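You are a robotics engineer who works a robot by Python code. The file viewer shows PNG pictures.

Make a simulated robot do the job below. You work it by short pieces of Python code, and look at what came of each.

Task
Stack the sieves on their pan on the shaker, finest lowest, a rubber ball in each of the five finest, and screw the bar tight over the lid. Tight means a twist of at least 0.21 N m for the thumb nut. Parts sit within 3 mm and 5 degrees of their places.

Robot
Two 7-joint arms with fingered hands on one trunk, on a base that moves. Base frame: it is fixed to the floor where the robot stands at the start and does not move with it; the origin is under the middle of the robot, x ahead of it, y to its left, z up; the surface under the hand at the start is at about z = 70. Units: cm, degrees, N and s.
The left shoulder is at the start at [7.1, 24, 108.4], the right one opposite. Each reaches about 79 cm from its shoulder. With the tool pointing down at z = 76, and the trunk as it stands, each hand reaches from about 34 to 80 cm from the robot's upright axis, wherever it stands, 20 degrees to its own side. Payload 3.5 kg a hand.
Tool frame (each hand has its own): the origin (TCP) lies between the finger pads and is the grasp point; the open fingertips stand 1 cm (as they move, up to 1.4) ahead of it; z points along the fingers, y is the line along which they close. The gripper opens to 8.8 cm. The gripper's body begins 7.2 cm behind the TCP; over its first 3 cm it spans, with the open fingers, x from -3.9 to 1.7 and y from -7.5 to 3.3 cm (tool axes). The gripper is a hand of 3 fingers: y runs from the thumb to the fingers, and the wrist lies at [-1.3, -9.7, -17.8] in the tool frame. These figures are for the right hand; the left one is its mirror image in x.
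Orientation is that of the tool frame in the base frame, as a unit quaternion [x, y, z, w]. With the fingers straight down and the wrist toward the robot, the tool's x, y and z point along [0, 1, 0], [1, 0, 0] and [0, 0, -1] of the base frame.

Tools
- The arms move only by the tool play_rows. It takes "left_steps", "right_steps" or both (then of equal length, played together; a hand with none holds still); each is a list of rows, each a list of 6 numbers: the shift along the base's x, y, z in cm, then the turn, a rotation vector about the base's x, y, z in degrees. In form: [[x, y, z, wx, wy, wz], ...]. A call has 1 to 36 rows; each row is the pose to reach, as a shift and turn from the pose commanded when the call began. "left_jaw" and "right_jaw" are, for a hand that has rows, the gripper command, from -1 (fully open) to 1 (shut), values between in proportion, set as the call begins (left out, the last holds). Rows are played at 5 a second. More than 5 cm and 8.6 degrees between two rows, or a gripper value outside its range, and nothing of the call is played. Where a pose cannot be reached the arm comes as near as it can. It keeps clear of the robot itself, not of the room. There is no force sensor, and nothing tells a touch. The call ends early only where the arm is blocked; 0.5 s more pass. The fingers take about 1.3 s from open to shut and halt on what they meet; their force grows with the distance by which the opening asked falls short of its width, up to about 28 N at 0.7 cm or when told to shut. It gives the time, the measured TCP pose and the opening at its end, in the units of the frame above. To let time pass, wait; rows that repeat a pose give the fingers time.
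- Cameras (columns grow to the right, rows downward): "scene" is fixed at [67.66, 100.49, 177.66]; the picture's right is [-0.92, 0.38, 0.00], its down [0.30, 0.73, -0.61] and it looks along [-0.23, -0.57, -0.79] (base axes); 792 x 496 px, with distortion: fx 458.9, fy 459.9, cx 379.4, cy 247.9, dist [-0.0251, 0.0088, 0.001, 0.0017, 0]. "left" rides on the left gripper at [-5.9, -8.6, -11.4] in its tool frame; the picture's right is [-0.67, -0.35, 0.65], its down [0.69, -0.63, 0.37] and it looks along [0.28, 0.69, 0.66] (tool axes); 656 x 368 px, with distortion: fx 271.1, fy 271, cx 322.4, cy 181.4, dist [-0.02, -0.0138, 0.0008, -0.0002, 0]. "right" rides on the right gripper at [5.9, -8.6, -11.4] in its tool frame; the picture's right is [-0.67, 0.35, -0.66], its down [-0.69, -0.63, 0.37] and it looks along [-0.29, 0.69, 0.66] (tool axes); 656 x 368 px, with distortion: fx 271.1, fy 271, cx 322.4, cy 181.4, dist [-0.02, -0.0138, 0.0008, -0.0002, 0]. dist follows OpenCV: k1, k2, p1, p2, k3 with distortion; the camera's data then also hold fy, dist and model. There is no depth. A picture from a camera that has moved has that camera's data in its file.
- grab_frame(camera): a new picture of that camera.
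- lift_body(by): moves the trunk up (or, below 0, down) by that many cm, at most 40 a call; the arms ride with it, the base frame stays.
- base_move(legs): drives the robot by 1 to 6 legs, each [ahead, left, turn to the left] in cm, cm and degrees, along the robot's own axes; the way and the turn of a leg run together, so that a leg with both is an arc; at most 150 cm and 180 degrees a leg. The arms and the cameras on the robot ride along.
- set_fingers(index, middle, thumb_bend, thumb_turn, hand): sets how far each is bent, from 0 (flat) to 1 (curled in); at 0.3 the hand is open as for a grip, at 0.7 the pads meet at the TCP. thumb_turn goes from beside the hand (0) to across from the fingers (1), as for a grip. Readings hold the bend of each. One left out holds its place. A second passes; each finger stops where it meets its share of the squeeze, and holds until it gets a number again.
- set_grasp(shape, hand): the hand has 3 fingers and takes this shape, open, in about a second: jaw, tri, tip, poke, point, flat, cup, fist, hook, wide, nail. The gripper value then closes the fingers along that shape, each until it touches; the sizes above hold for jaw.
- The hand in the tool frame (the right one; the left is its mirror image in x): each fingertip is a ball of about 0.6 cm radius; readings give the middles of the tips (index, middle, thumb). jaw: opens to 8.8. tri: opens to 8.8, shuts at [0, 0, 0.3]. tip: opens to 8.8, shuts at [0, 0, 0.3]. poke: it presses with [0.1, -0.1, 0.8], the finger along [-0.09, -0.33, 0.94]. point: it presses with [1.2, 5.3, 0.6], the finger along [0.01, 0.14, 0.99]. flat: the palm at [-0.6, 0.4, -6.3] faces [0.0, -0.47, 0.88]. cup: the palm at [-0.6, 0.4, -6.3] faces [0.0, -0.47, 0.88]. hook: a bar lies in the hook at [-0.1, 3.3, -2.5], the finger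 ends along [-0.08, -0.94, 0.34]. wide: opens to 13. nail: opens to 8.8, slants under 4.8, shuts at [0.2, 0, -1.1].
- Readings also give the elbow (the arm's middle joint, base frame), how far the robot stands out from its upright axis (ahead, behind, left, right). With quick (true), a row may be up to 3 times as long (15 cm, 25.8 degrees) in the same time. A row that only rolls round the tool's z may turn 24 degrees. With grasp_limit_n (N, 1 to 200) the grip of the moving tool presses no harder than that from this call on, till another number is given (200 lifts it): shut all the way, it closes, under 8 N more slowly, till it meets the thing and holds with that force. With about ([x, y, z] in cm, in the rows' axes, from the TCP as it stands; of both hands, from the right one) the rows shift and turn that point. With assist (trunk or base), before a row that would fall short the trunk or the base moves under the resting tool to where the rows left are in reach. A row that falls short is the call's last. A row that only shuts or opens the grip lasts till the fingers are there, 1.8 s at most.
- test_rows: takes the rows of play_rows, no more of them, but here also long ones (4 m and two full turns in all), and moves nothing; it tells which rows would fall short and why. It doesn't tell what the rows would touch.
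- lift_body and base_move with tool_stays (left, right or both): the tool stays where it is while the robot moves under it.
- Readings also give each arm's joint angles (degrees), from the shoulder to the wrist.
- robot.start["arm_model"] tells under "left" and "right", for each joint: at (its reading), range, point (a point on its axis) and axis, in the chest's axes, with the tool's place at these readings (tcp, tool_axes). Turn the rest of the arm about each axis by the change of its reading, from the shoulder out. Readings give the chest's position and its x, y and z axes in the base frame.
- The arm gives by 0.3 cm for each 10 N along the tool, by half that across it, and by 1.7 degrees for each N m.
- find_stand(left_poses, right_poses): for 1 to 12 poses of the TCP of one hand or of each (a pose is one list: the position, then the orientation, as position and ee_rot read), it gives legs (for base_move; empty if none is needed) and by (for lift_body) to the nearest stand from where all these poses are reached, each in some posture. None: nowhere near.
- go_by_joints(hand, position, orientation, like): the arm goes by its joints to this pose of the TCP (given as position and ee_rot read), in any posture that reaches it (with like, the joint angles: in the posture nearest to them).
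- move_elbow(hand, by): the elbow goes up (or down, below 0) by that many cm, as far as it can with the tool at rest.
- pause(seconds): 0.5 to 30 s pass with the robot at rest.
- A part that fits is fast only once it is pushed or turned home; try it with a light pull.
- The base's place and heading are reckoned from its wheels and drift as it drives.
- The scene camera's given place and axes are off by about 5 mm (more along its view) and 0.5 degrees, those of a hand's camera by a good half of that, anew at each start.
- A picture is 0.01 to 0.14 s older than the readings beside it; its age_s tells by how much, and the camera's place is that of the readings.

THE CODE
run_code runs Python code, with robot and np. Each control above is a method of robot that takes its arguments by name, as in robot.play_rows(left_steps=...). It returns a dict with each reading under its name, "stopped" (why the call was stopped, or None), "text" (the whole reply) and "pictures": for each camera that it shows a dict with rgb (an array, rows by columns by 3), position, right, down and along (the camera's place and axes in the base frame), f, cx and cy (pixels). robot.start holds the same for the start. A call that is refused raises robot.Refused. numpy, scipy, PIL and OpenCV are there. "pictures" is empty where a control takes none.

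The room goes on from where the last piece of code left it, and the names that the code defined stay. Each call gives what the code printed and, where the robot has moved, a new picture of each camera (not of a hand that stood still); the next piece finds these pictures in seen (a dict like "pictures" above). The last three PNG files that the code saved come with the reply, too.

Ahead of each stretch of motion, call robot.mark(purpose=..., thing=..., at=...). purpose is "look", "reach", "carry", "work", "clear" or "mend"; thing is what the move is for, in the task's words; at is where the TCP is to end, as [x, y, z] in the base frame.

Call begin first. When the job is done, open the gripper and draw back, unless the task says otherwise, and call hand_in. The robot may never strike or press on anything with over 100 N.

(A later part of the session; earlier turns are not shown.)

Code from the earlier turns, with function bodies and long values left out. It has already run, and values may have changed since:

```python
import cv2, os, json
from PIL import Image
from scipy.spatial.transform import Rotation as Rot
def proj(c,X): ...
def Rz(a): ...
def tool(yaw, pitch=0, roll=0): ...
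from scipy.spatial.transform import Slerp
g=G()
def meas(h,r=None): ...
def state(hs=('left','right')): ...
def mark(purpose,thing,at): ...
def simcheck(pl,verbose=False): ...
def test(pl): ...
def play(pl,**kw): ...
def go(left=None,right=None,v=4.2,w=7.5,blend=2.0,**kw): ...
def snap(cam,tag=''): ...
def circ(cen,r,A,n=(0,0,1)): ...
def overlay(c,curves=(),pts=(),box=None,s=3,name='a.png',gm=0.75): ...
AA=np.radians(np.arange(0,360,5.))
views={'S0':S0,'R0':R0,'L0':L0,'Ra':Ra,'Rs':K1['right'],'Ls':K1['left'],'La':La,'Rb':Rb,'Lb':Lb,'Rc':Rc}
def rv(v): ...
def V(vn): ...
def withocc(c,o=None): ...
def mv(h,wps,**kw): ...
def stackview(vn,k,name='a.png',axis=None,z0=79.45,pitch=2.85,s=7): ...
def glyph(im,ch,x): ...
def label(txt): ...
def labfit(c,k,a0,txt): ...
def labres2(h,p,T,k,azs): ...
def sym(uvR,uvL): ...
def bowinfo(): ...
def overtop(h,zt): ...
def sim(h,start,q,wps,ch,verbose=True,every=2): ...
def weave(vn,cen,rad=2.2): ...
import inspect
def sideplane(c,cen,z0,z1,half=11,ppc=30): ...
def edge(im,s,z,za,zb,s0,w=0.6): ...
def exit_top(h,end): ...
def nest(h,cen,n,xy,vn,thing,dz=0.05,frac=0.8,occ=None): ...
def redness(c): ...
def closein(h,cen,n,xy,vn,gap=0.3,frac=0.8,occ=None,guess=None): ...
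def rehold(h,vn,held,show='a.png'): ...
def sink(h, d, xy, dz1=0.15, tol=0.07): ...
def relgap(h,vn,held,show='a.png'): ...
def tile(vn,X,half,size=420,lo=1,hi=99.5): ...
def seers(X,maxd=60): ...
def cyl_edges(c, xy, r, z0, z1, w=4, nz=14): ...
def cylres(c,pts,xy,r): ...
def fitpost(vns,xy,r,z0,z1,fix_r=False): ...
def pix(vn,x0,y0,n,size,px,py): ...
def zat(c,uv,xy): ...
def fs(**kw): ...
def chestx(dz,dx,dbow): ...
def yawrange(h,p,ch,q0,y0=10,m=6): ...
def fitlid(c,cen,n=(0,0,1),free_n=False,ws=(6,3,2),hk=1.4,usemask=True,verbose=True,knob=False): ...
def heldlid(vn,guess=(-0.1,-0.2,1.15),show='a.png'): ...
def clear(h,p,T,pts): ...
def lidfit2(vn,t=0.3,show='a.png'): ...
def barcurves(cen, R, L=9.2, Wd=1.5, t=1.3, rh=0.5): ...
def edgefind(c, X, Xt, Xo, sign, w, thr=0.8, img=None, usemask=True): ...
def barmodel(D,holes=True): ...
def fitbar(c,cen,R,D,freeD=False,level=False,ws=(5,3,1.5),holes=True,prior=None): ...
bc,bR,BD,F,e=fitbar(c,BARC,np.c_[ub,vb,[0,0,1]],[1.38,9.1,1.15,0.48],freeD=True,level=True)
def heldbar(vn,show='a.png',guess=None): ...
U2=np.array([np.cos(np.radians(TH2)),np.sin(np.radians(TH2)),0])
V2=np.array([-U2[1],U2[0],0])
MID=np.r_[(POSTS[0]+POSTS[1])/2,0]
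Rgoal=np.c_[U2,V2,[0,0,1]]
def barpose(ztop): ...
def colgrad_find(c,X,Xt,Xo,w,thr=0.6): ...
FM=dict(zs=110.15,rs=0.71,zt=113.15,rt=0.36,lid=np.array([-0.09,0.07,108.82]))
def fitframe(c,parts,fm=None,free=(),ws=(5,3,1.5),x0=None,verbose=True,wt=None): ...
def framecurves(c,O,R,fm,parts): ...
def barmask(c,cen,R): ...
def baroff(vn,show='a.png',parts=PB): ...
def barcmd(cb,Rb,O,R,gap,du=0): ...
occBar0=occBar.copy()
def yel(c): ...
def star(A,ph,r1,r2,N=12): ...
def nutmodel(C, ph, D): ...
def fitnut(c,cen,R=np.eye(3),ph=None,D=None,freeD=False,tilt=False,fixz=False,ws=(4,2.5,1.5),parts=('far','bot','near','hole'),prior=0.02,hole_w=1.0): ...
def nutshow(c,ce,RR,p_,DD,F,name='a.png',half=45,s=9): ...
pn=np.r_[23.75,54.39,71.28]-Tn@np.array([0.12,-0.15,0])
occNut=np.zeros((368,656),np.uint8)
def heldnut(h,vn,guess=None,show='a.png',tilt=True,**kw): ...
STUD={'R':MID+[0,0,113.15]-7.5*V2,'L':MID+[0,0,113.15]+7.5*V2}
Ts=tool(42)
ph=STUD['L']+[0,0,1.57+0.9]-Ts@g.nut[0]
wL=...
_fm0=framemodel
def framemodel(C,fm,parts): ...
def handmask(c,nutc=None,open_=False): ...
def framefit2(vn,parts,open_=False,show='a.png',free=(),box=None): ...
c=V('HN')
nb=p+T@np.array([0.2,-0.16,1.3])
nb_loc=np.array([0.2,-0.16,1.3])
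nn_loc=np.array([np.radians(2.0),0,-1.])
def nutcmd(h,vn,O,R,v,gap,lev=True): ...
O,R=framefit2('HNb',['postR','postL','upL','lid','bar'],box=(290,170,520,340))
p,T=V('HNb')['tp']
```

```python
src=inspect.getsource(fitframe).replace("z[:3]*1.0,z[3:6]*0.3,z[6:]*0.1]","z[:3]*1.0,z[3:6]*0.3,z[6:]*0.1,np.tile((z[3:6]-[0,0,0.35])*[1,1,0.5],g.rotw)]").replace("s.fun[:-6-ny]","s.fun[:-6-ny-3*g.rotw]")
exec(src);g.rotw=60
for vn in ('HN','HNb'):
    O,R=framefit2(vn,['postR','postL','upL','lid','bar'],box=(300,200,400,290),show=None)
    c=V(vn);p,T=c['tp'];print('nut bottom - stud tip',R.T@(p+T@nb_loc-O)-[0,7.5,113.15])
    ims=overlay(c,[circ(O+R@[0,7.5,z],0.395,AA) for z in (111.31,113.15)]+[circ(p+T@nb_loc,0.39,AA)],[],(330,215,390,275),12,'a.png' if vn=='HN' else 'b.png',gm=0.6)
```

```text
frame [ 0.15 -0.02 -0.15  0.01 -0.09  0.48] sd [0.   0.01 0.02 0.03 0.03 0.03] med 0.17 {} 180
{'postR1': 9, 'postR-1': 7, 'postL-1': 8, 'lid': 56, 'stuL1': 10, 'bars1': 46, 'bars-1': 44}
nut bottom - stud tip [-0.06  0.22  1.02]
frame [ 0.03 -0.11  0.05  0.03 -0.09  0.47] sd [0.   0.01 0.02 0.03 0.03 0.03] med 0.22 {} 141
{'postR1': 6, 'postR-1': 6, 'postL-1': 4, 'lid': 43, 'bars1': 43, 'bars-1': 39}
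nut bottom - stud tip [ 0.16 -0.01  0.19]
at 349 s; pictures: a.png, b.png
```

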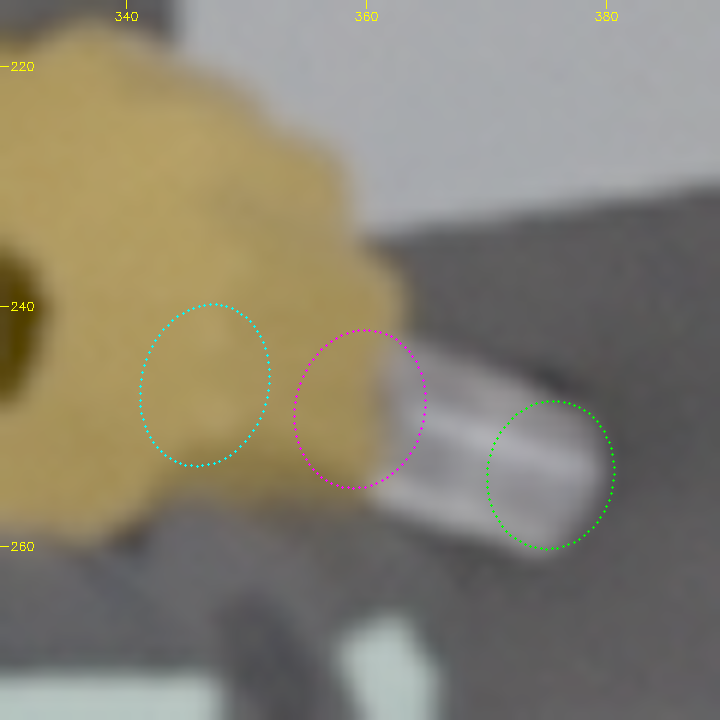

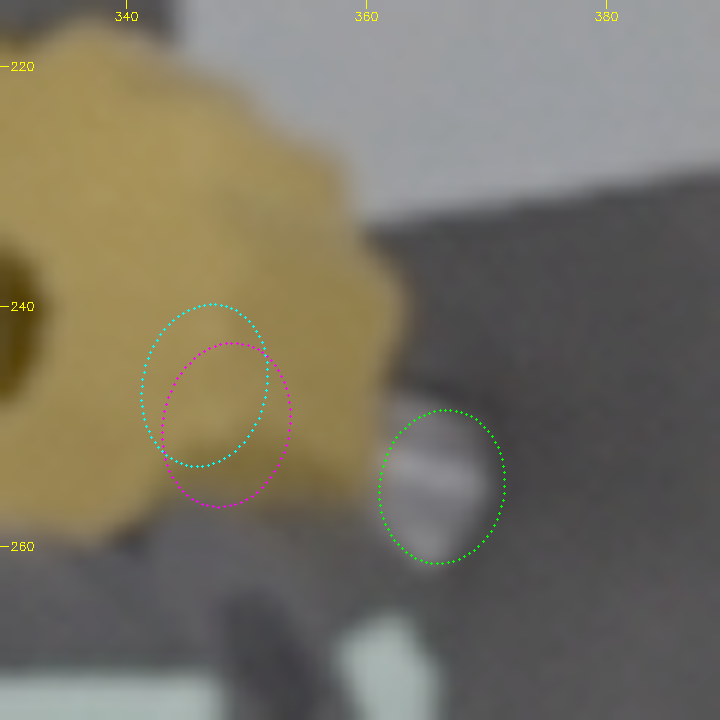

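```python
p0,T0=g.cmd['left'];d=-0.14*U2+0.04*V2
go(left=[(p0+d+[0,0,-0.02],T0,0.1),(p0+d+[0,0,-0.55],T0,0.18)],blend=1);state(['left']);print(g.last['left_fingertips'])
def nutstate(h,vn,v,open_=False,show='a.png',guess=None):
    views[vn]=snap(h,vn);o=heldnut(h,vn,show=None,guess=guess,tilt=not open_)
    O,R=framefit2(vn,['postR','postL','upL','upR','lid','bar'] if False else ['postR','postL','lid','bar'],open_=open_,show=None);c=V(vn);p,T=c['tp']
    print('nut top in frame',R.T@(o[0]-O)-[0,v,0],'TCP in frame',R.T@(p-O)-[0,v,0])
    if show:
        M=nutmodel(o[1].T@(c['position']-o[0]),o[2],o[3]);u=proj(c,o[0][None])[0].astype(int)
        overlay(c,[circ(O+R@[0,v,z],0.395,AA) for z in (111.31,113.15)]+[np.vstack([o[0]+m[0]@o[1].T for m in M.values()])],[],(u[0]-50,u[1]-45,u[0]+60,u[1]+55),9,show,gm=0.6)
    return o,O,R
o,O,R=nutstate('left','DN',7.5)
```

```text
left [ 47.49  29.03 114.14] w 2.19 q [ 100.   33.  -69.   99.  114. -134.  151.] elb [ 25.  48. 130.]  err [0.   0.05 0.08] [ 0.03 -0.35  0.19]
t 350.5 chest [2.06, 10.01, 121.95] base [2.42, 9.93, 20.6]
[[-0.51, 1.36, 0.3], [0.93, 1.46, 0.33], [0.0, -1.98, 0.16]]
DN nut [ 47.22  29.04 114.51] tilt [-1.11  0.36] tool [ 0.25 -0.22 -0.38] [ 2.78 -0.14] phase tool 4.2 world 16.4 0.21 [44, 31, 8, 24]
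frame [ 0.05 -0.08 -0.02  0.03 -0.1   0.48] sd [0.01 0.01 0.02 0.04 0.04 0.03] med 0.27 {} 143
{'postR1': 5, 'postR-1': 7, 'postL-1': 6, 'lid': 45, 'bars1': 43, 'bars-1': 37}
nut top in frame [ -0.04  -0.09 114.53] TCP in frame [  0.27  -0.17 114.15]
at 350 s; pictures: scene, left, a.png
```

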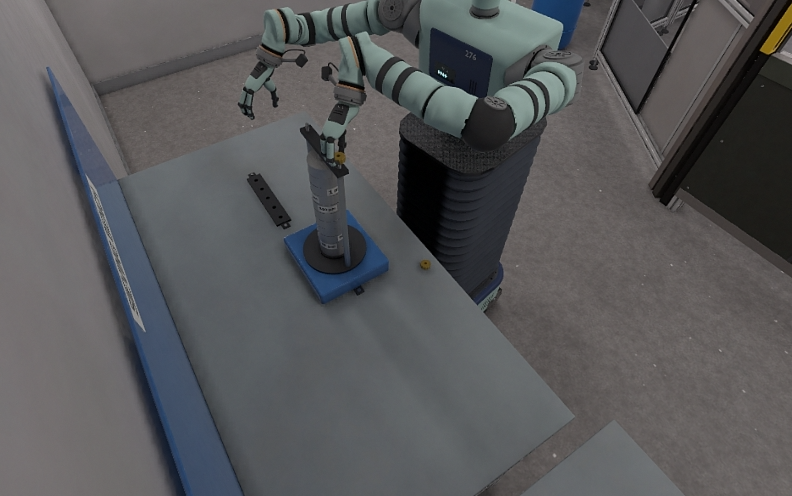

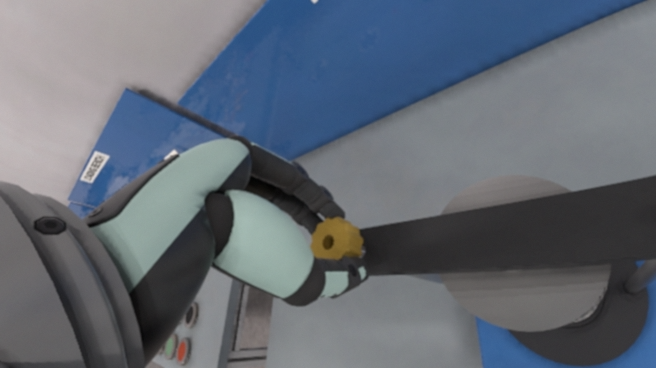

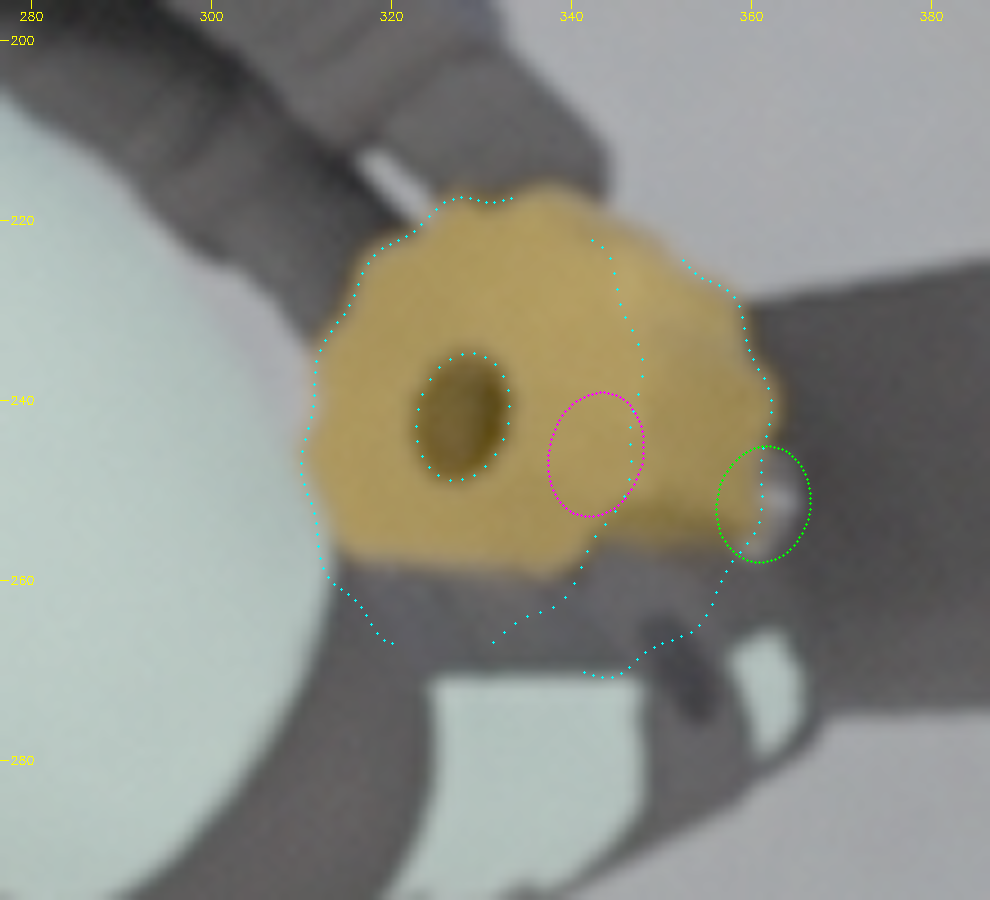

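```python
p0,T0=g.cmd['left'];go(left=[(p0+0.03*V2+[0,0,-0.4],T0,0.18)],blend=1);state(['left']);print(g.last['left_fingertips'])
o,O,R=nutstate('left','DN2',7.5)
```

```text
left [ 47.66  29.03 113.79] w 2.19 q [ 100.   33.  -69.   99.  114. -134.  151.] elb [ 25.  48. 129.]  err [0.18 0.02 0.13] [ 0.03 -0.35  0.19]
t 351.6 chest [2.05, 9.99, 121.94] base [2.42, 9.93, 20.6]
[[-0.51, 1.36, 0.3], [0.93, 1.46, 0.33], [0.0, -1.98, 0.16]]
DN2 nut [ 47.24  29.03 114.2 ] tilt [-1.11  0.95] tool [ 0.22 -0.3  -0.44] [3.22 0.21] phase tool 4.6 world 16.8 0.19 [43, 31, 14, 24]
frame [ 0.04 -0.08  0.01  0.03 -0.1   0.51] sd [0.01 0.01 0.02 0.04 0.03 0.04] med 0.23 {} 135
{'postR1': 4, 'postR-1': 7, 'postL-1': 6, 'lid': 38, 'bars1': 41, 'bars-1': 39}
nut top in frame [ -0.    -0.1  114.19] TCP in frame [  0.36  -0.12 113.75]
at 352 s; pictures: scene, left, a.png
```

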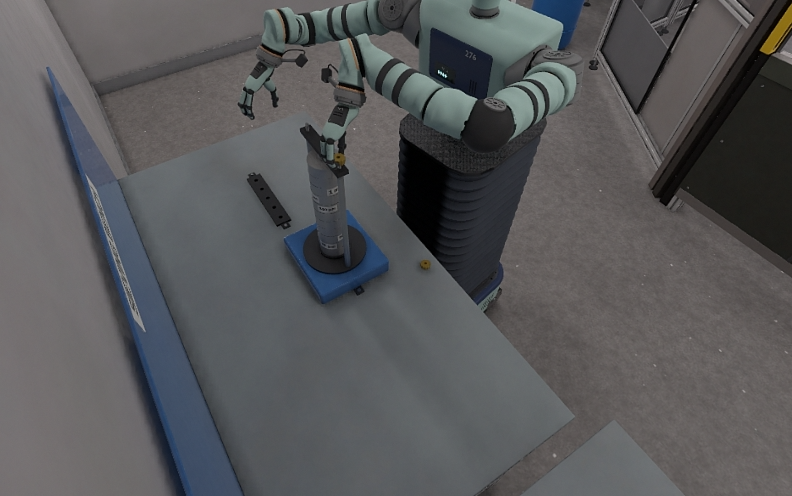

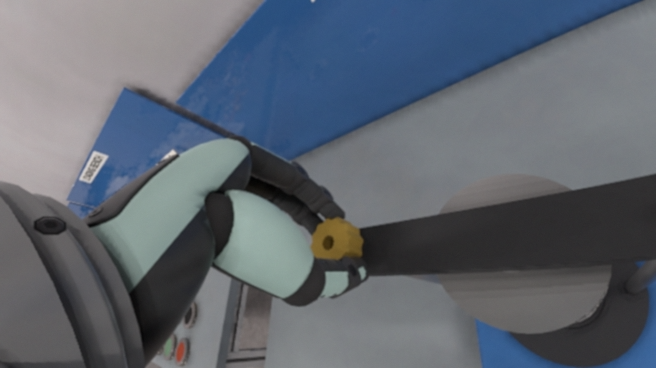

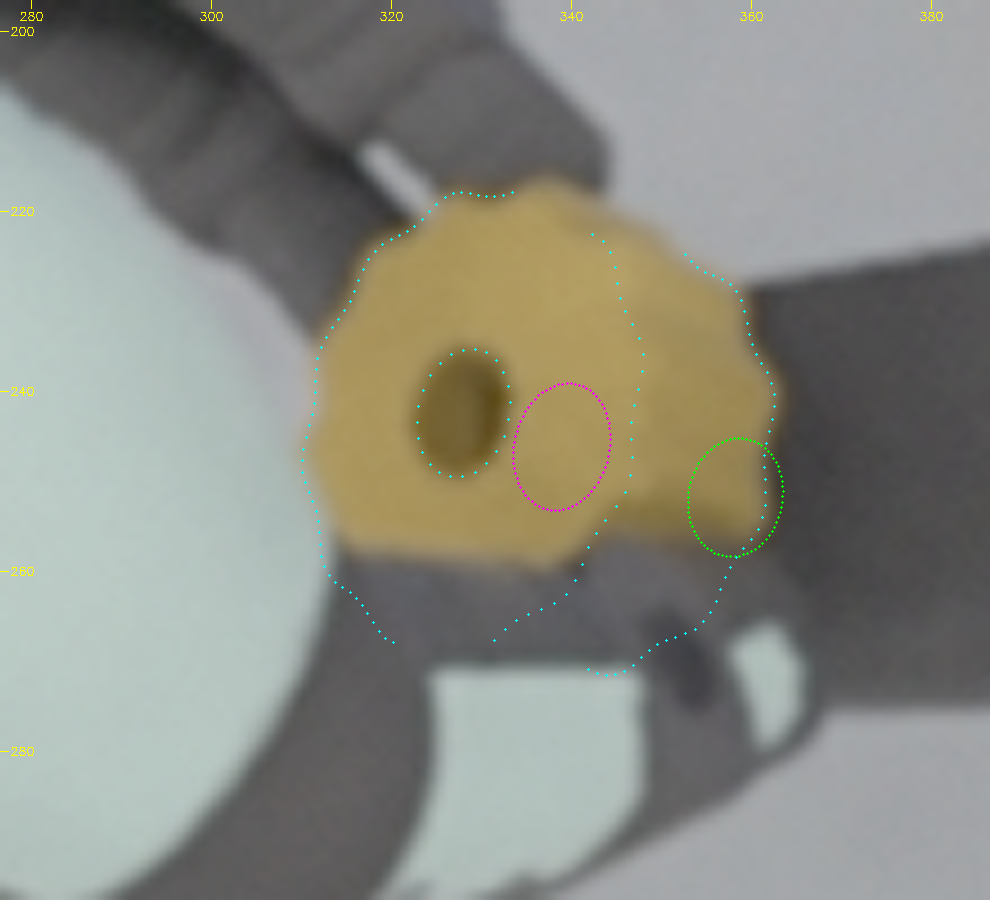

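```python
p0,T0=g.cmd['left'];go(left=[(p0+0.03*V2+[0,0,-0.7],T0,0.22)],blend=1);state(['left']);print(g.last['left_fingertips'])
o,O,R=nutstate('left','DN3',7.5)
```

```text
left [ 47.6   29.01 113.17] w 2.05 q [  99.   33.  -70.   99.  113. -134.  151.] elb [ 25.  48. 129.]  err [ 0.12 -0.03  0.21] [ 0.13 -0.39  0.19]
t 353.0 chest [2.04, 9.95, 121.95] base [2.42, 9.93, 20.6]
[[-0.51, 1.36, 0.3], [0.93, 1.46, 0.33], [-0.04, -1.9, 0.12]]
DN3 nut [ 47.27  29.18 113.47] tilt [-2.7  -0.73] tool [ 0.31 -0.13 -0.3 ] [ 3.06 -1.94] phase tool 1.4 world 13.7 0.25 [44, 32, 15, 20]
frame [ 0.05 -0.11 -0.05  0.04 -0.1   0.48] sd [0.   0.01 0.01 0.04 0.03 0.03] med 0.19 {} 136
{'postR1': 4, 'postR-1': 8, 'postL-1': 6, 'lid': 40, 'bars1': 41, 'bars-1': 37}
nut top in frame [  0.03   0.08 113.52] TCP in frame [  0.31  -0.11 113.21]
at 353 s; pictures: scene, left, a.png
```

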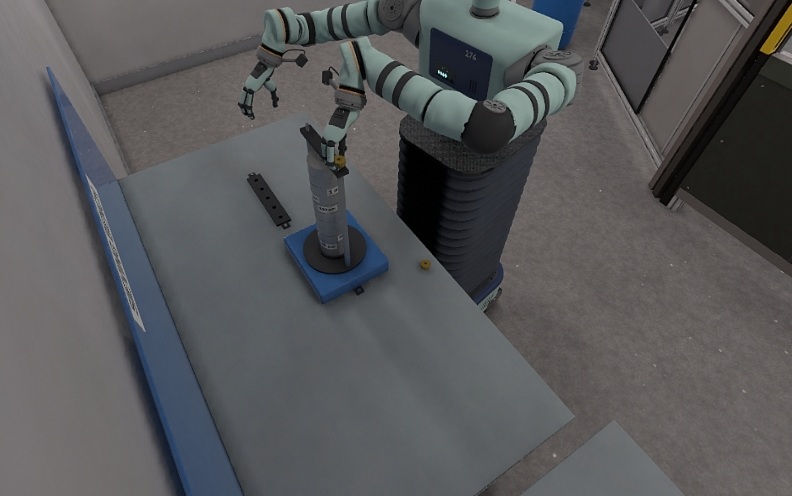

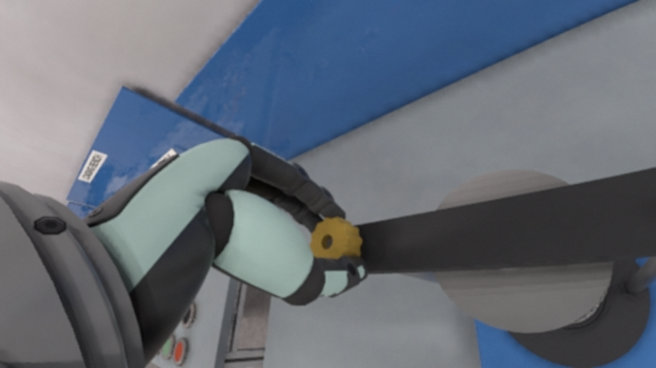

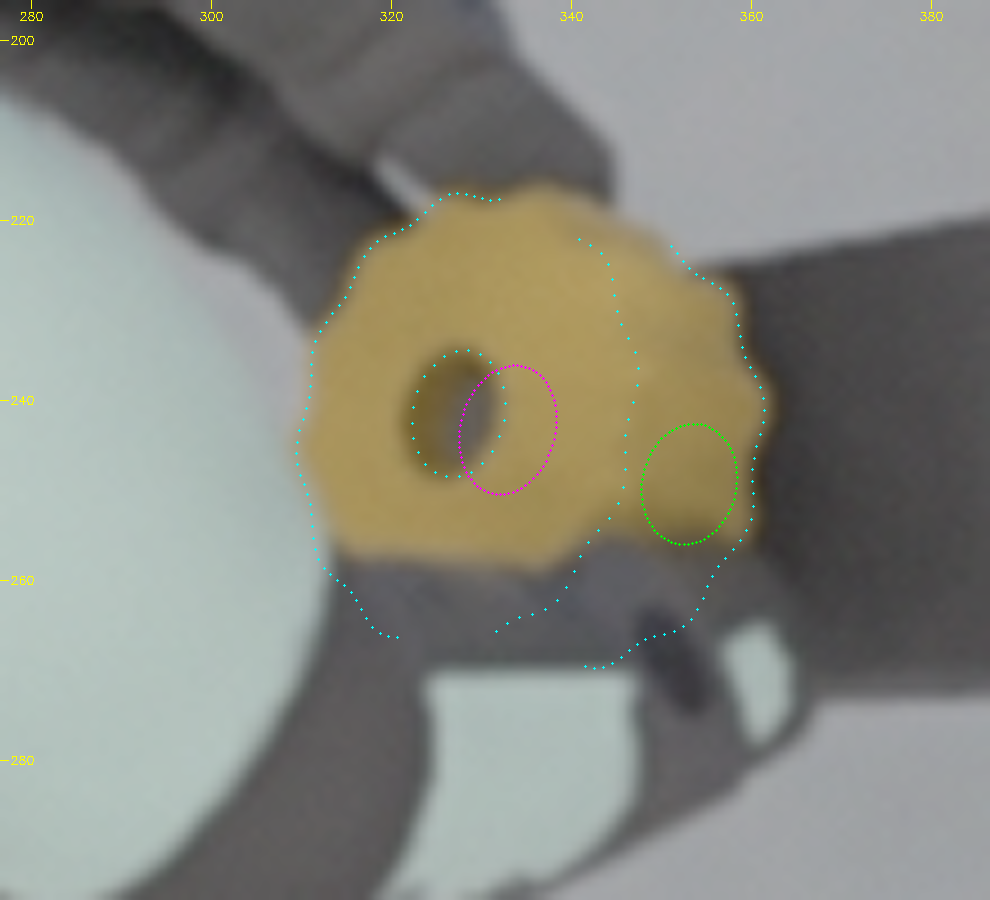

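```python
def yawof(T):return np.degrees(np.arctan2(T[1,1],T[0,1]))
def arc(h,axis,loc,dyaw,dz=0,step=8.0,ease=True,level_to=None):
    # rows that turn the tool about an upright axis; loc: the point of the tool that rides on the axis
    p0,T0=g.cmd[h];n=int(np.ceil(abs(dyaw)/step))+(2 if ease else 0);w=np.ones(n)
    if ease:w[0]=w[-1]=0.33;w[1]=w[-2]=0.67
    f=np.cumsum(w)/w.sum();loc=np.array([loc[0],loc[1],0.]);off=np.r_[axis[:2],0]-(p0+T0@loc)*[1,1,0];seq=[]
    for fi in f:
        T=Rz(dyaw*fi)@T0
        if level_to is not None:T=Slerp([0,1],Rot.from_matrix([T,tool(yawof(T))]))(min(1,fi*level_to)).as_matrix()
        a=(p0+T0@loc)+off*min(1,fi*3)+[0,0,dz*fi];seq.append((a-T@loc,T))
    return {h:seq}
AXL=np.array([47.25,29.13]);print(yawof(g.cmd['left'][1]),g.cmd['left'][0])
pl=arc('left',AXL,(0.26,-0.2),-135,dz=-0.1);simcheck(pl);assert test(pl)
mark('work','thumb nut',pl['left'][-1][0]);t0=g.last['clock']
play(pl);state(['left']);print(g.last['left_fingertips'])
o,O,R=nutstate('left','T1',7.5)
```

```text
42.00063939369257 [ 47.48  29.04 112.96]
left rows 19 post clr 2.9@18 zmin 108.8 err 0.0 margin 25 q [  75.   25.  -30.   76.  138. -124.  -10.] elb [ 25.  48. 117.]
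left [ 46.69  29.01 113.2 ] w 2.03 q [  76.   26.  -30.   76.  138. -125.   -8.] elb [ 25.  49. 117.]  err [-0.29  0.07  0.34] [-0.19  0.1   0.24]
t 357.1 chest [1.88, 10.04, 121.68] base [2.42, 9.93, 20.6]
[[-0.51, 1.25, 0.32], [0.94, 1.44, 0.31], [-0.15, -2.04, 0.29]]
T1 nut [ 47.02  29.4  113.68] tilt [1.74 0.19] tool [ 0.24 -0.36 -0.49] [3.64 0.18] phase tool 2.5 world 29.9 0.22 [42, 31, 15, 22]
frame [-0.09  0.07 -0.02  0.    0.01  0.41] sd [0.01 0.02 0.03 0.03 0.03 0.06] med 0.14 {} 106
{'postL1': 21, 'postL-1': 29, 'lid': 32, 'bare1': 8, 'bars-1': 16}
nut top in frame [ -0.08   0.13 113.7 ] TCP in frame [ -0.38  -0.18 113.21]
at 357 s; pictures: scene, left, a.png
```

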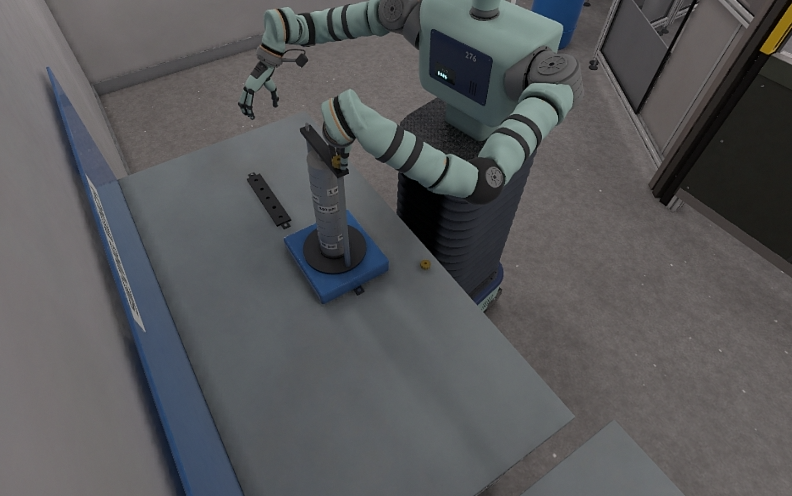

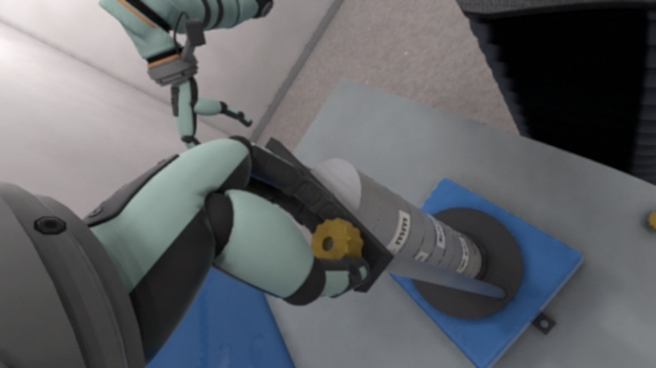

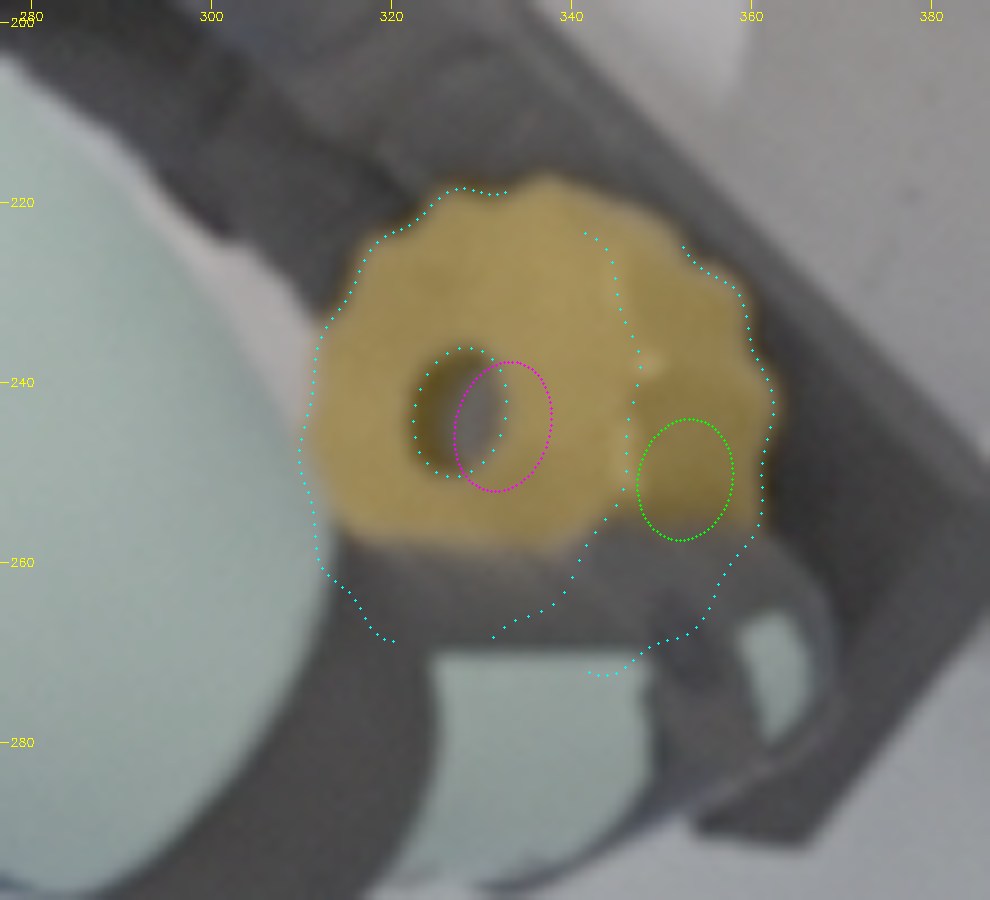

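```python
AXL=np.array([47.27,29.17]);LOC={'left':(0.2,-0.2),'right':(-0.2,-0.2)}
def windback(h,axis,yaw,z,jaw=0.27,step=15):
    p0,T0=g.cmd[h];dy=(yaw-yawof(T0))%360
    pl=arc(h,axis,LOC[h],dy,dz=z-p0[2],step=step,level_to=1.5);pl[h]=[(p0,T0)]+pl[h]
    if not test(pl):raise RuntimeError('reach')
    return play(pl,quick=True,**{h+'_jaw':jaw})
def stroke(h,axis,dyaw,dz,force=10,step=8.4,hold_=1):
    p0,T0=g.cmd[h];pl=arc(h,axis,LOC[h],dyaw,dz=dz,step=step);pl[h]=[(p0,T0)]*hold_+pl[h]
    if not test(pl):raise RuntimeError('reach')
    return play(pl,grasp_limit_n=force,**{h+'_jaw':1})
occNutO=np.zeros((368,656),np.uint8)
cv2.fillPoly(occNutO,[np.array([[644.8-x,y] for x,y in [[308,262],[335,270],[375,272],[385,290],[345,325],[295,318],[150,368],[0,368],[0,170],[230,130],[255,160],[250,195],[290,215],[305,240]]]).round().astype(np.int32)],1)
def nutheight(h,vn,v,zg,open_=True,show='a.png',snapit=True,parts=('postR','postL','lid','bar')):
    if snapit:views[vn]=snap(h,vn)
    c=V(vn);cm=withocc(c,handmask(c,open_=open_));g.hid={};O,R,fm,F,x=fitframe(cm,list(parts),ws=(4,2.5,1.5),verbose=False)
    c=withocc(c,occNutO if open_ else occNut);o=fitnut(c,O+R@[0,v,zg],R,tilt=False);lo=R.T@(o[0]-O)-[0,v,0]
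    # slide the fitted centre along the view ray onto the stud's axis
    d=R.T@(o[0]-c['position']);t=-(lo[:2]@d[:2])/(d[:2]@d[:2]);l2=lo+t*d;p,T=c['tp'];st=T.T@(O+R@[0,v,l2[2]]-p)
    print(vn,'yaw %.0f'%yawof(T),'top z %.2f'%l2[2],'side %.2f'%np.linalg.norm(l2[:2]),'free',lo,'phase %.1f'%((np.degrees(o[2]))%30),'fit %.2f'%o[5],'| nut in tool',st,'t',g.last['clock'])
    if show:
        M=nutmodel(o[1].T@(c['position']-o[0]),o[2],o[3]);u=proj(c,o[0][None])[0].astype(int)
        overlay(c,[circ(O+R@[0,v,113.15],0.395,AA),np.vstack([o[0]+m[0]@o[1].T for m in M.values()])],[],(u[0]-50,u[1]-45,u[0]+60,u[1]+55),8,show,gm=0.6)
    return l2[2],np.degrees(o[2])%30,st
nutheight('left','DN3',7.5,113.55,False,None,False);nutheight('left','T1',7.5,113.55,False,None,False)
windback('left',AXL,48,113.15);state(['left']);nutheight('left','W1',7.5,113.5);
```

```text
DN3 yaw 42 top z 113.65 side 0.00 free [ -0.02  -0.06 113.71] phase 5.2 fit 0.24 | nut in tool [ 0.26 -0.2  -0.43] t 357.1
T1 yaw -93 top z 113.55 side 0.02 free [ -0.1    0.16 113.74] phase 21.0 fit 0.23 | nut in tool [ 0.34 -0.25 -0.33] t 357.1
left [ 47.72  29.19 113.17] w 4.7 q [ 101.   33.  -72.   98.  116. -133.  157.] elb [ 25.  48. 130.]  err [0.17 0.01 0.01] [ 0.17 -0.19  0.16]
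t 361.3 chest [2.04, 10.07, 122.03] base [2.42, 9.93, 20.6]
W1 yaw 48 top z 113.65 side 0.01 free [ -0.02  -0.03 113.69] phase 19.4 fit 0.23 | nut in tool [ 0.26 -0.28 -0.25] t 361.3
at 361 s; pictures: scene, left, a.png
```

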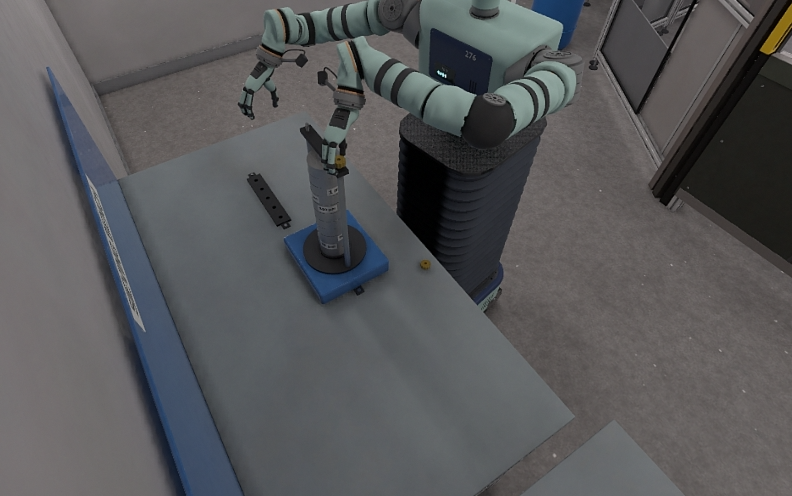

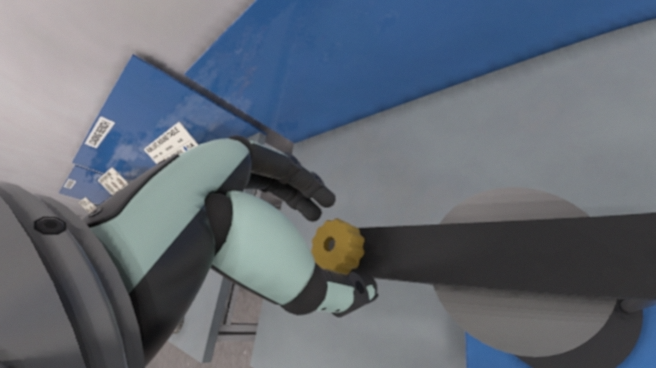

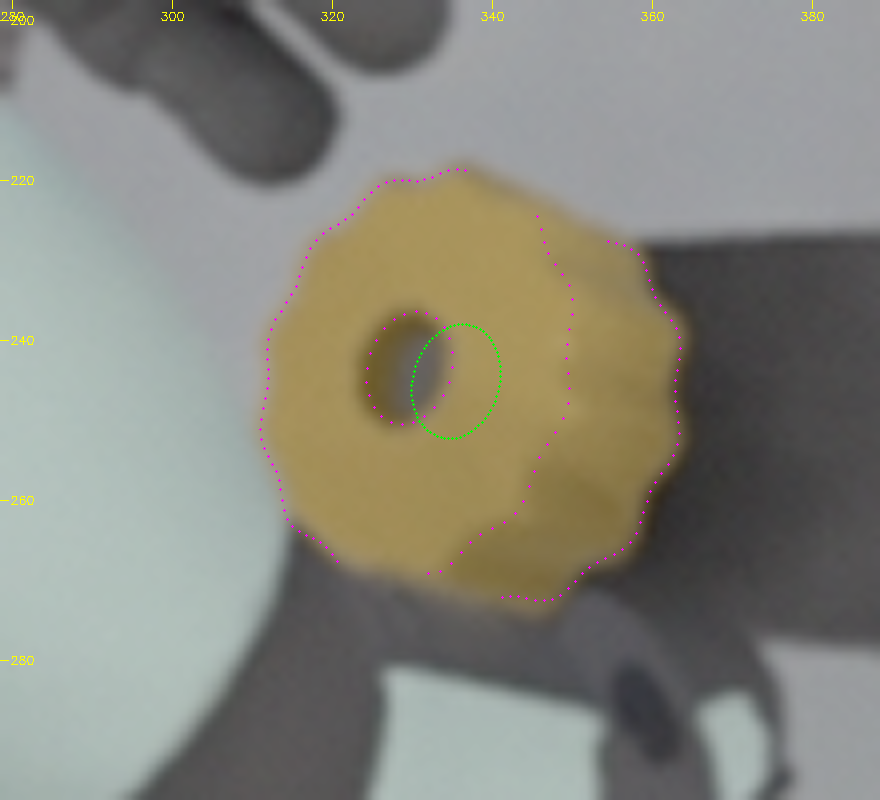

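```python
stroke('left',AXL,-152,-0.2);state(['left']);print(g.last['left_fingertips'])
nutheight('left','T2',7.5,113.55,False,'b.png')
windback('left',AXL,48,113.15);nutheight('left','W2',7.5,113.5);
```

```text
left [ 46.92  29.13 113.12] w 2.03 q [  80.   24.  -34.   67.  149. -132.  -15.] elb [ 26.  47. 119.]  err [-0.11  0.11  0.16] [-0.13 -0.1   0.11]
t 367.1 chest [1.83, 10.05, 121.93] base [2.42, 9.93, 20.6]
[[-0.48, 1.32, 0.26], [0.9, 1.41, 0.32], [-0.1, -2.01, 0.19]]
T2 yaw -104 top z 113.53 side 0.02 free [ -0.08   0.44 114.03] phase 21.8 fit 0.21 | nut in tool [ 0.35 -0.02 -0.01] t 367.1
W2 yaw 48 top z 113.61 side 0.03 free [ -0.05  -0.06 113.69] phase 21.0 fit 0.23 | nut in tool [ 0.14 -0.28 -0.3 ] t 371.4
at 371 s; pictures: scene, b.png, a.png
```

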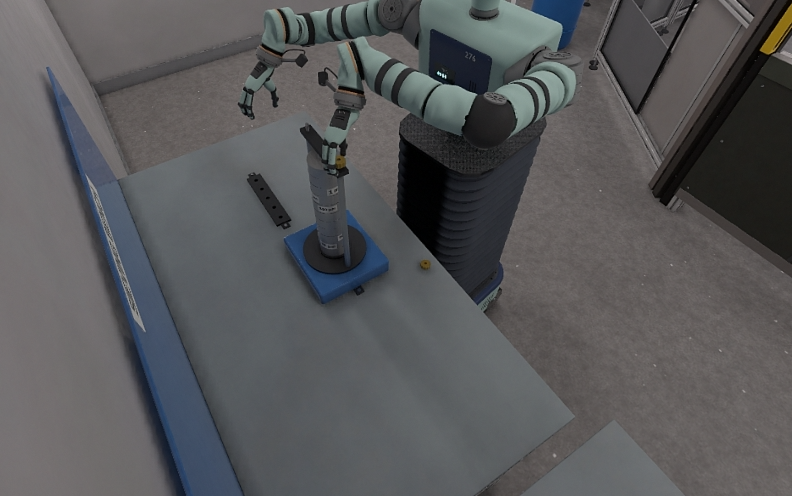

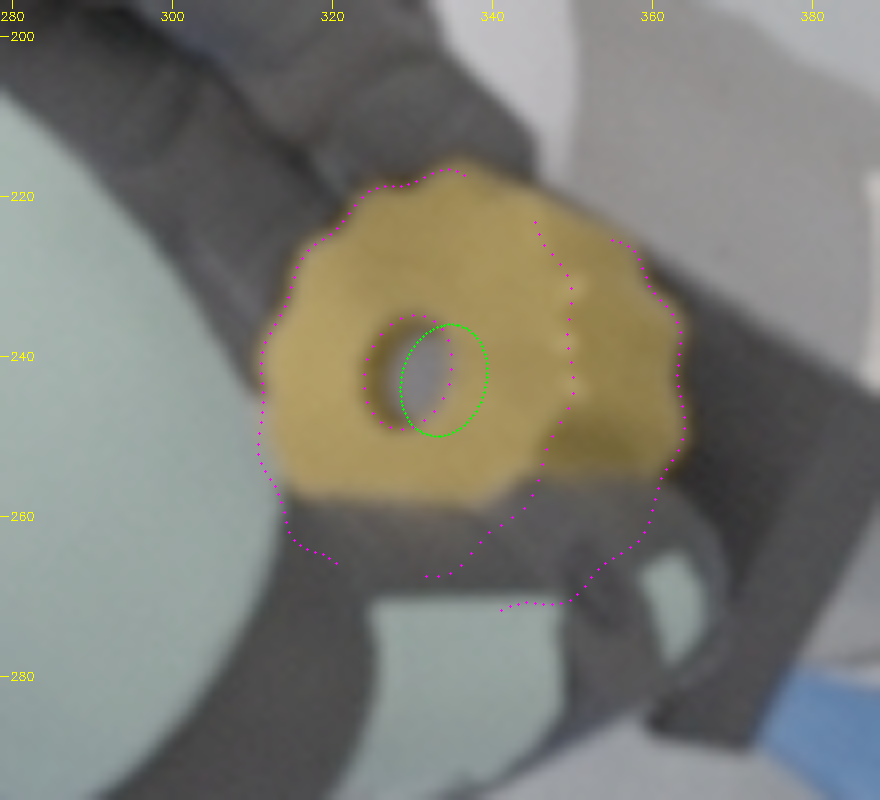

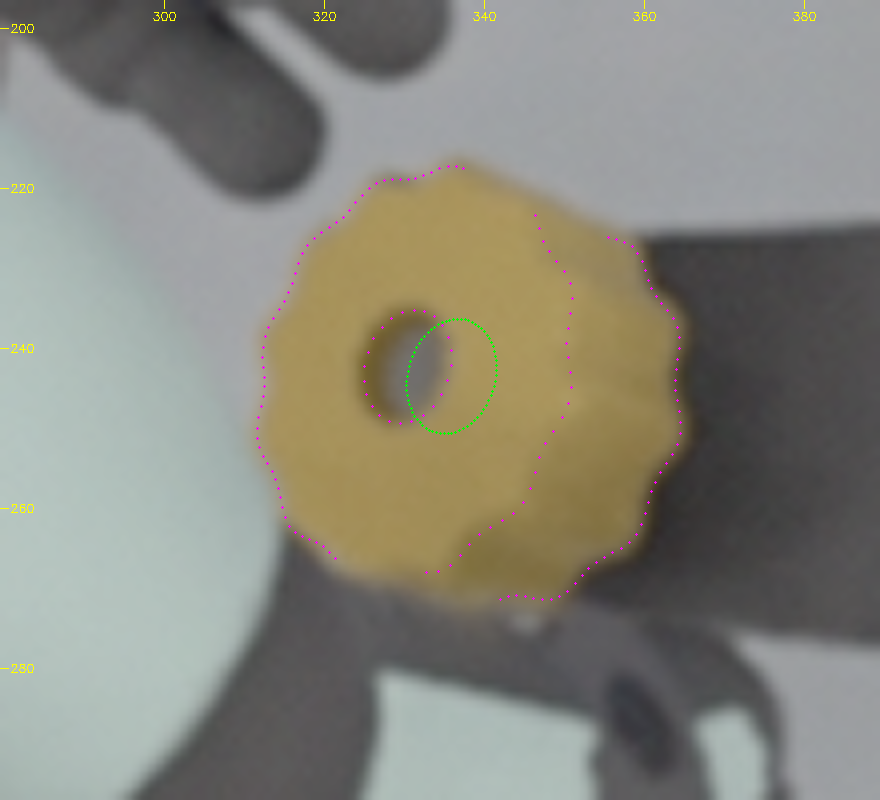

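```python
hist=[113.65,113.61];zc=113.15;k=2
def cycle(h,axis,v,y0,dy,zc,k,force=10,show=None,dz=-0.15):
    stroke(h,axis,dy,dz,force);e=meas(h)[0]-g.cmd[h][0];views['T%d'%k]=snap(h,'T')
    print('stroke',k,'err',e,'w',g.last[h+'_width'],g.last[h+'_fingertips'])
    windback(h,axis,y0,zc);return nutheight(h,'W%d'%k,v,zc+0.4,show=show)
for i in range(3):
    k+=1;zc-=0.05;z,ph_,st=cycle('left',AXL,7.5,48,-152,zc,k,show='a.png' if i==2 else None);hist.append(z)
print(np.round(hist,2))
```

```text
stroke 3 err [0.04 0.04 0.09] w 1.93 [[-0.59, 1.27, 0.29], [0.94, 1.47, 0.37], [-0.22, -1.96, 0.29]]
W3 yaw 48 top z 113.57 side 0.01 free [ -0.02  -0.03 113.6 ] phase 27.3 fit 0.25 | nut in tool [ 0.26 -0.26 -0.22] t 381.5
stroke 4 err [-0.1   0.21  0.25] w 2.02 [[-0.55, 1.45, 0.28], [0.91, 1.62, 0.5], [-0.12, -1.87, 0.23]]
W4 yaw 48 top z 113.50 side 0.02 free [ -0.03  -0.05 113.55] phase 8.6 fit 0.19 | nut in tool [ 0.23 -0.18 -0.2 ] t 391.7
stroke 5 err [-0.11  0.15  0.12] w 2.16 [[-0.52, 1.45, 0.27], [0.93, 1.59, 0.3], [-0.11, -1.82, 0.21]]
W5 yaw 48 top z 113.48 side 0.03 free [ -0.05  -0.04 113.54] phase 24.7 fit 0.21 | nut in tool [ 0.22 -0.25 -0.12] t 401.4
[113.65 113.61 113.57 113.5  113.48]
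at 401 s; pictures: scene, a.png
```

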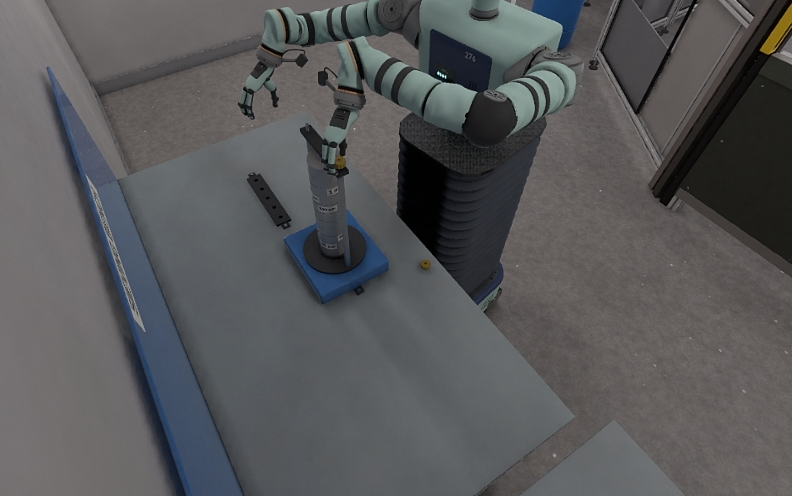

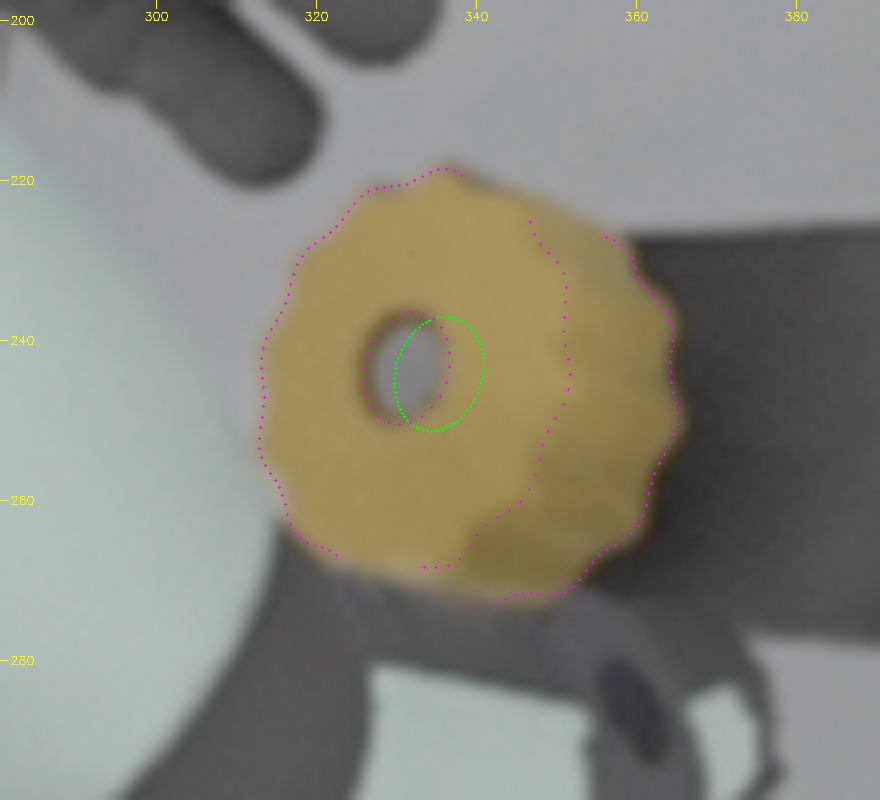

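```python
zc=112.9;phs=[24.7]
for i in range(3):
    k+=1;zc-=0.05;z,ph_,st=cycle('left',AXL,7.5,48,-152,zc,k,force=15,show='a.png' if i==2 else None,dz=-0.1);hist.append(z);phs.append(ph_)
print(np.round(hist,2),'slip',np.round((np.diff(phs)+152)%30,1))
```

```text
stroke 6 err [-0.27  0.01  0.21] w 1.9 [[-0.56, 1.15, 0.25], [0.91, 1.54, 0.29], [-0.14, -1.92, 0.25]]
W6 yaw 48 top z 113.42 side 0.02 free [ -0.03  -0.04 113.48] phase 5.6 fit 0.22 | nut in tool [ 0.23 -0.24 -0.31] t 411.1
stroke 7 err [ 0.05 -0.1   0.14] w 1.92 [[-0.55, 1.4, 0.26], [1.02, 1.36, 0.35], [-0.13, -2.0, 0.19]]
W7 yaw 48 top z 113.35 side 0.01 free [ -0.02  -0.04 113.4 ] phase 7.6 fit 0.24 | nut in tool [ 0.18 -0.25 -0.4 ] t 421.0
stroke 8 err [-0.05  0.12  0.04] w 1.76 [[-0.56, 1.32, 0.26], [0.91, 1.46, 0.32], [-0.13, -1.96, 0.23]]
W8 yaw 48 top z 113.32 side 0.03 free [ -0.04  -0.04 113.37] phase 3.9 fit 0.21 | nut in tool [ 0.13 -0.27 -0.35] t 431.4
[113.65 113.61 113.57 113.5  113.48 113.42 113.35 113.32] slip [12.9  3.9 28.4]
at 431 s; pictures: scene, left, a.png
```

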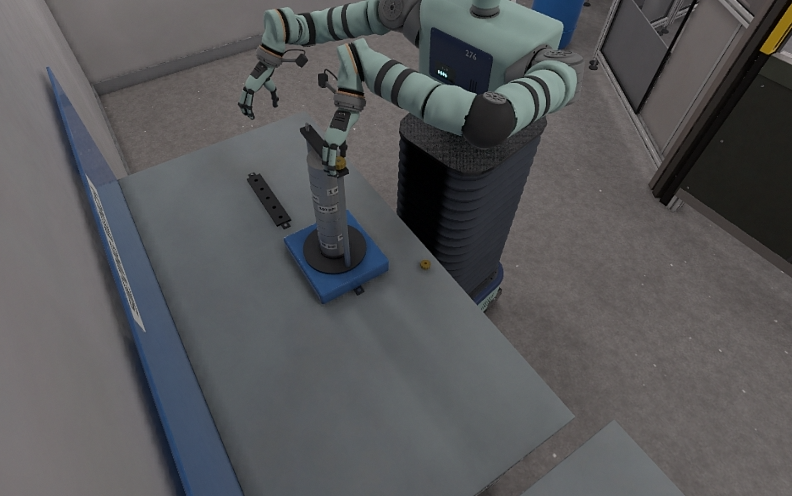

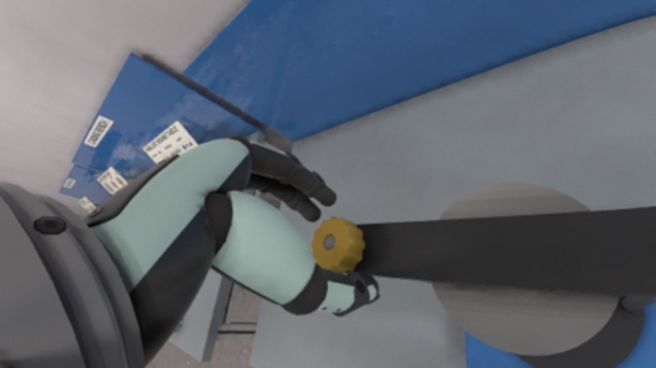

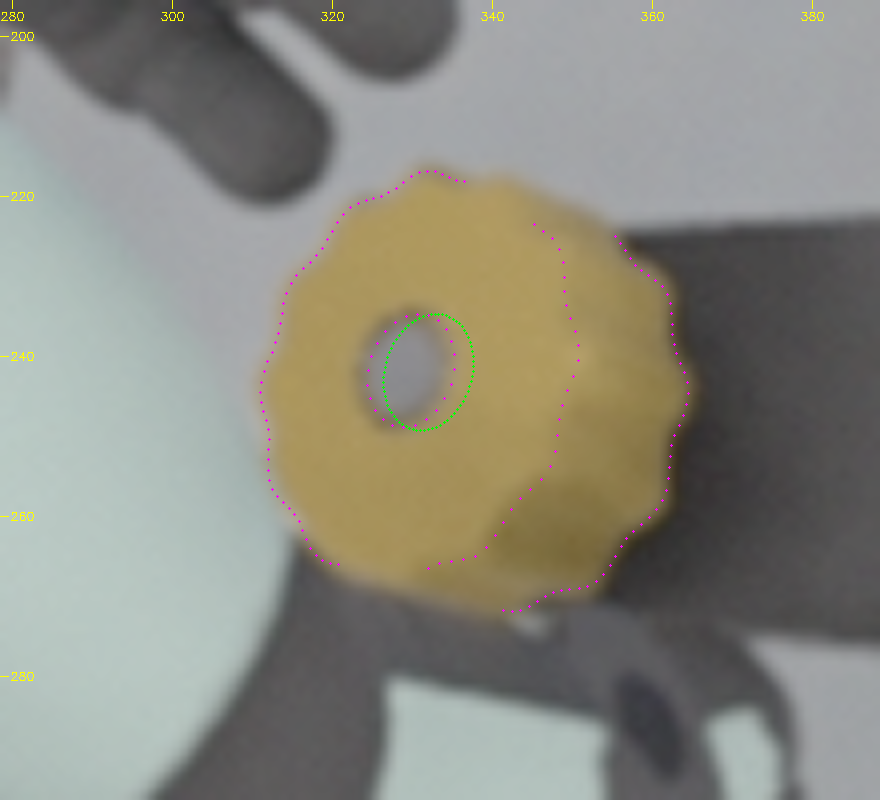

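```python
for i in range(2):
    k+=1;zc-=0.05;z,ph_,st=cycle('left',AXL,7.5,48,-152,zc,k,force=15,show='a.png' if i==1 else None,dz=-0.08);hist.append(z);phs.append(ph_)
print(np.round(hist,2),'slip',np.round((np.diff(phs)+152)%30,1),zc)
Image.fromarray(np.hstack([tile('T%d'%j,STUD['L']-[0,0,0.8],2.6,420) for j in (k-2,k-1,k)])).save('b.png')
```

```text
stroke 9 err [-0.22  0.11  0.11] w 1.78 [[-0.48, 1.34, 0.45], [0.89, 1.55, 0.24], [-0.06, -1.9, 0.16]]
W9 yaw 48 top z 113.26 side 0.02 free [ -0.04  -0.06 113.33] phase 7.6 fit 0.22 | nut in tool [ 0.29 -0.25 -0.38] t 441.6
stroke 10 err [-0.13  0.14  0.16] w 1.9 [[-0.52, 1.28, 0.3], [1.01, 1.48, 0.27], [-0.13, -1.86, 0.16]]
W10 yaw 48 top z 113.19 side 0.03 free [ -0.04  -0.06 113.27] phase 19.3 fit 0.28 | nut in tool [ 0.17 -0.16 -0.37] t 451.3
[113.65 113.61 113.57 113.5  113.48 113.42 113.35 113.32 113.26 113.19] slip [12.9  3.9 28.4  5.7 13.7] 112.65000000000002
at 451 s; pictures: scene, a.png, b.png
```

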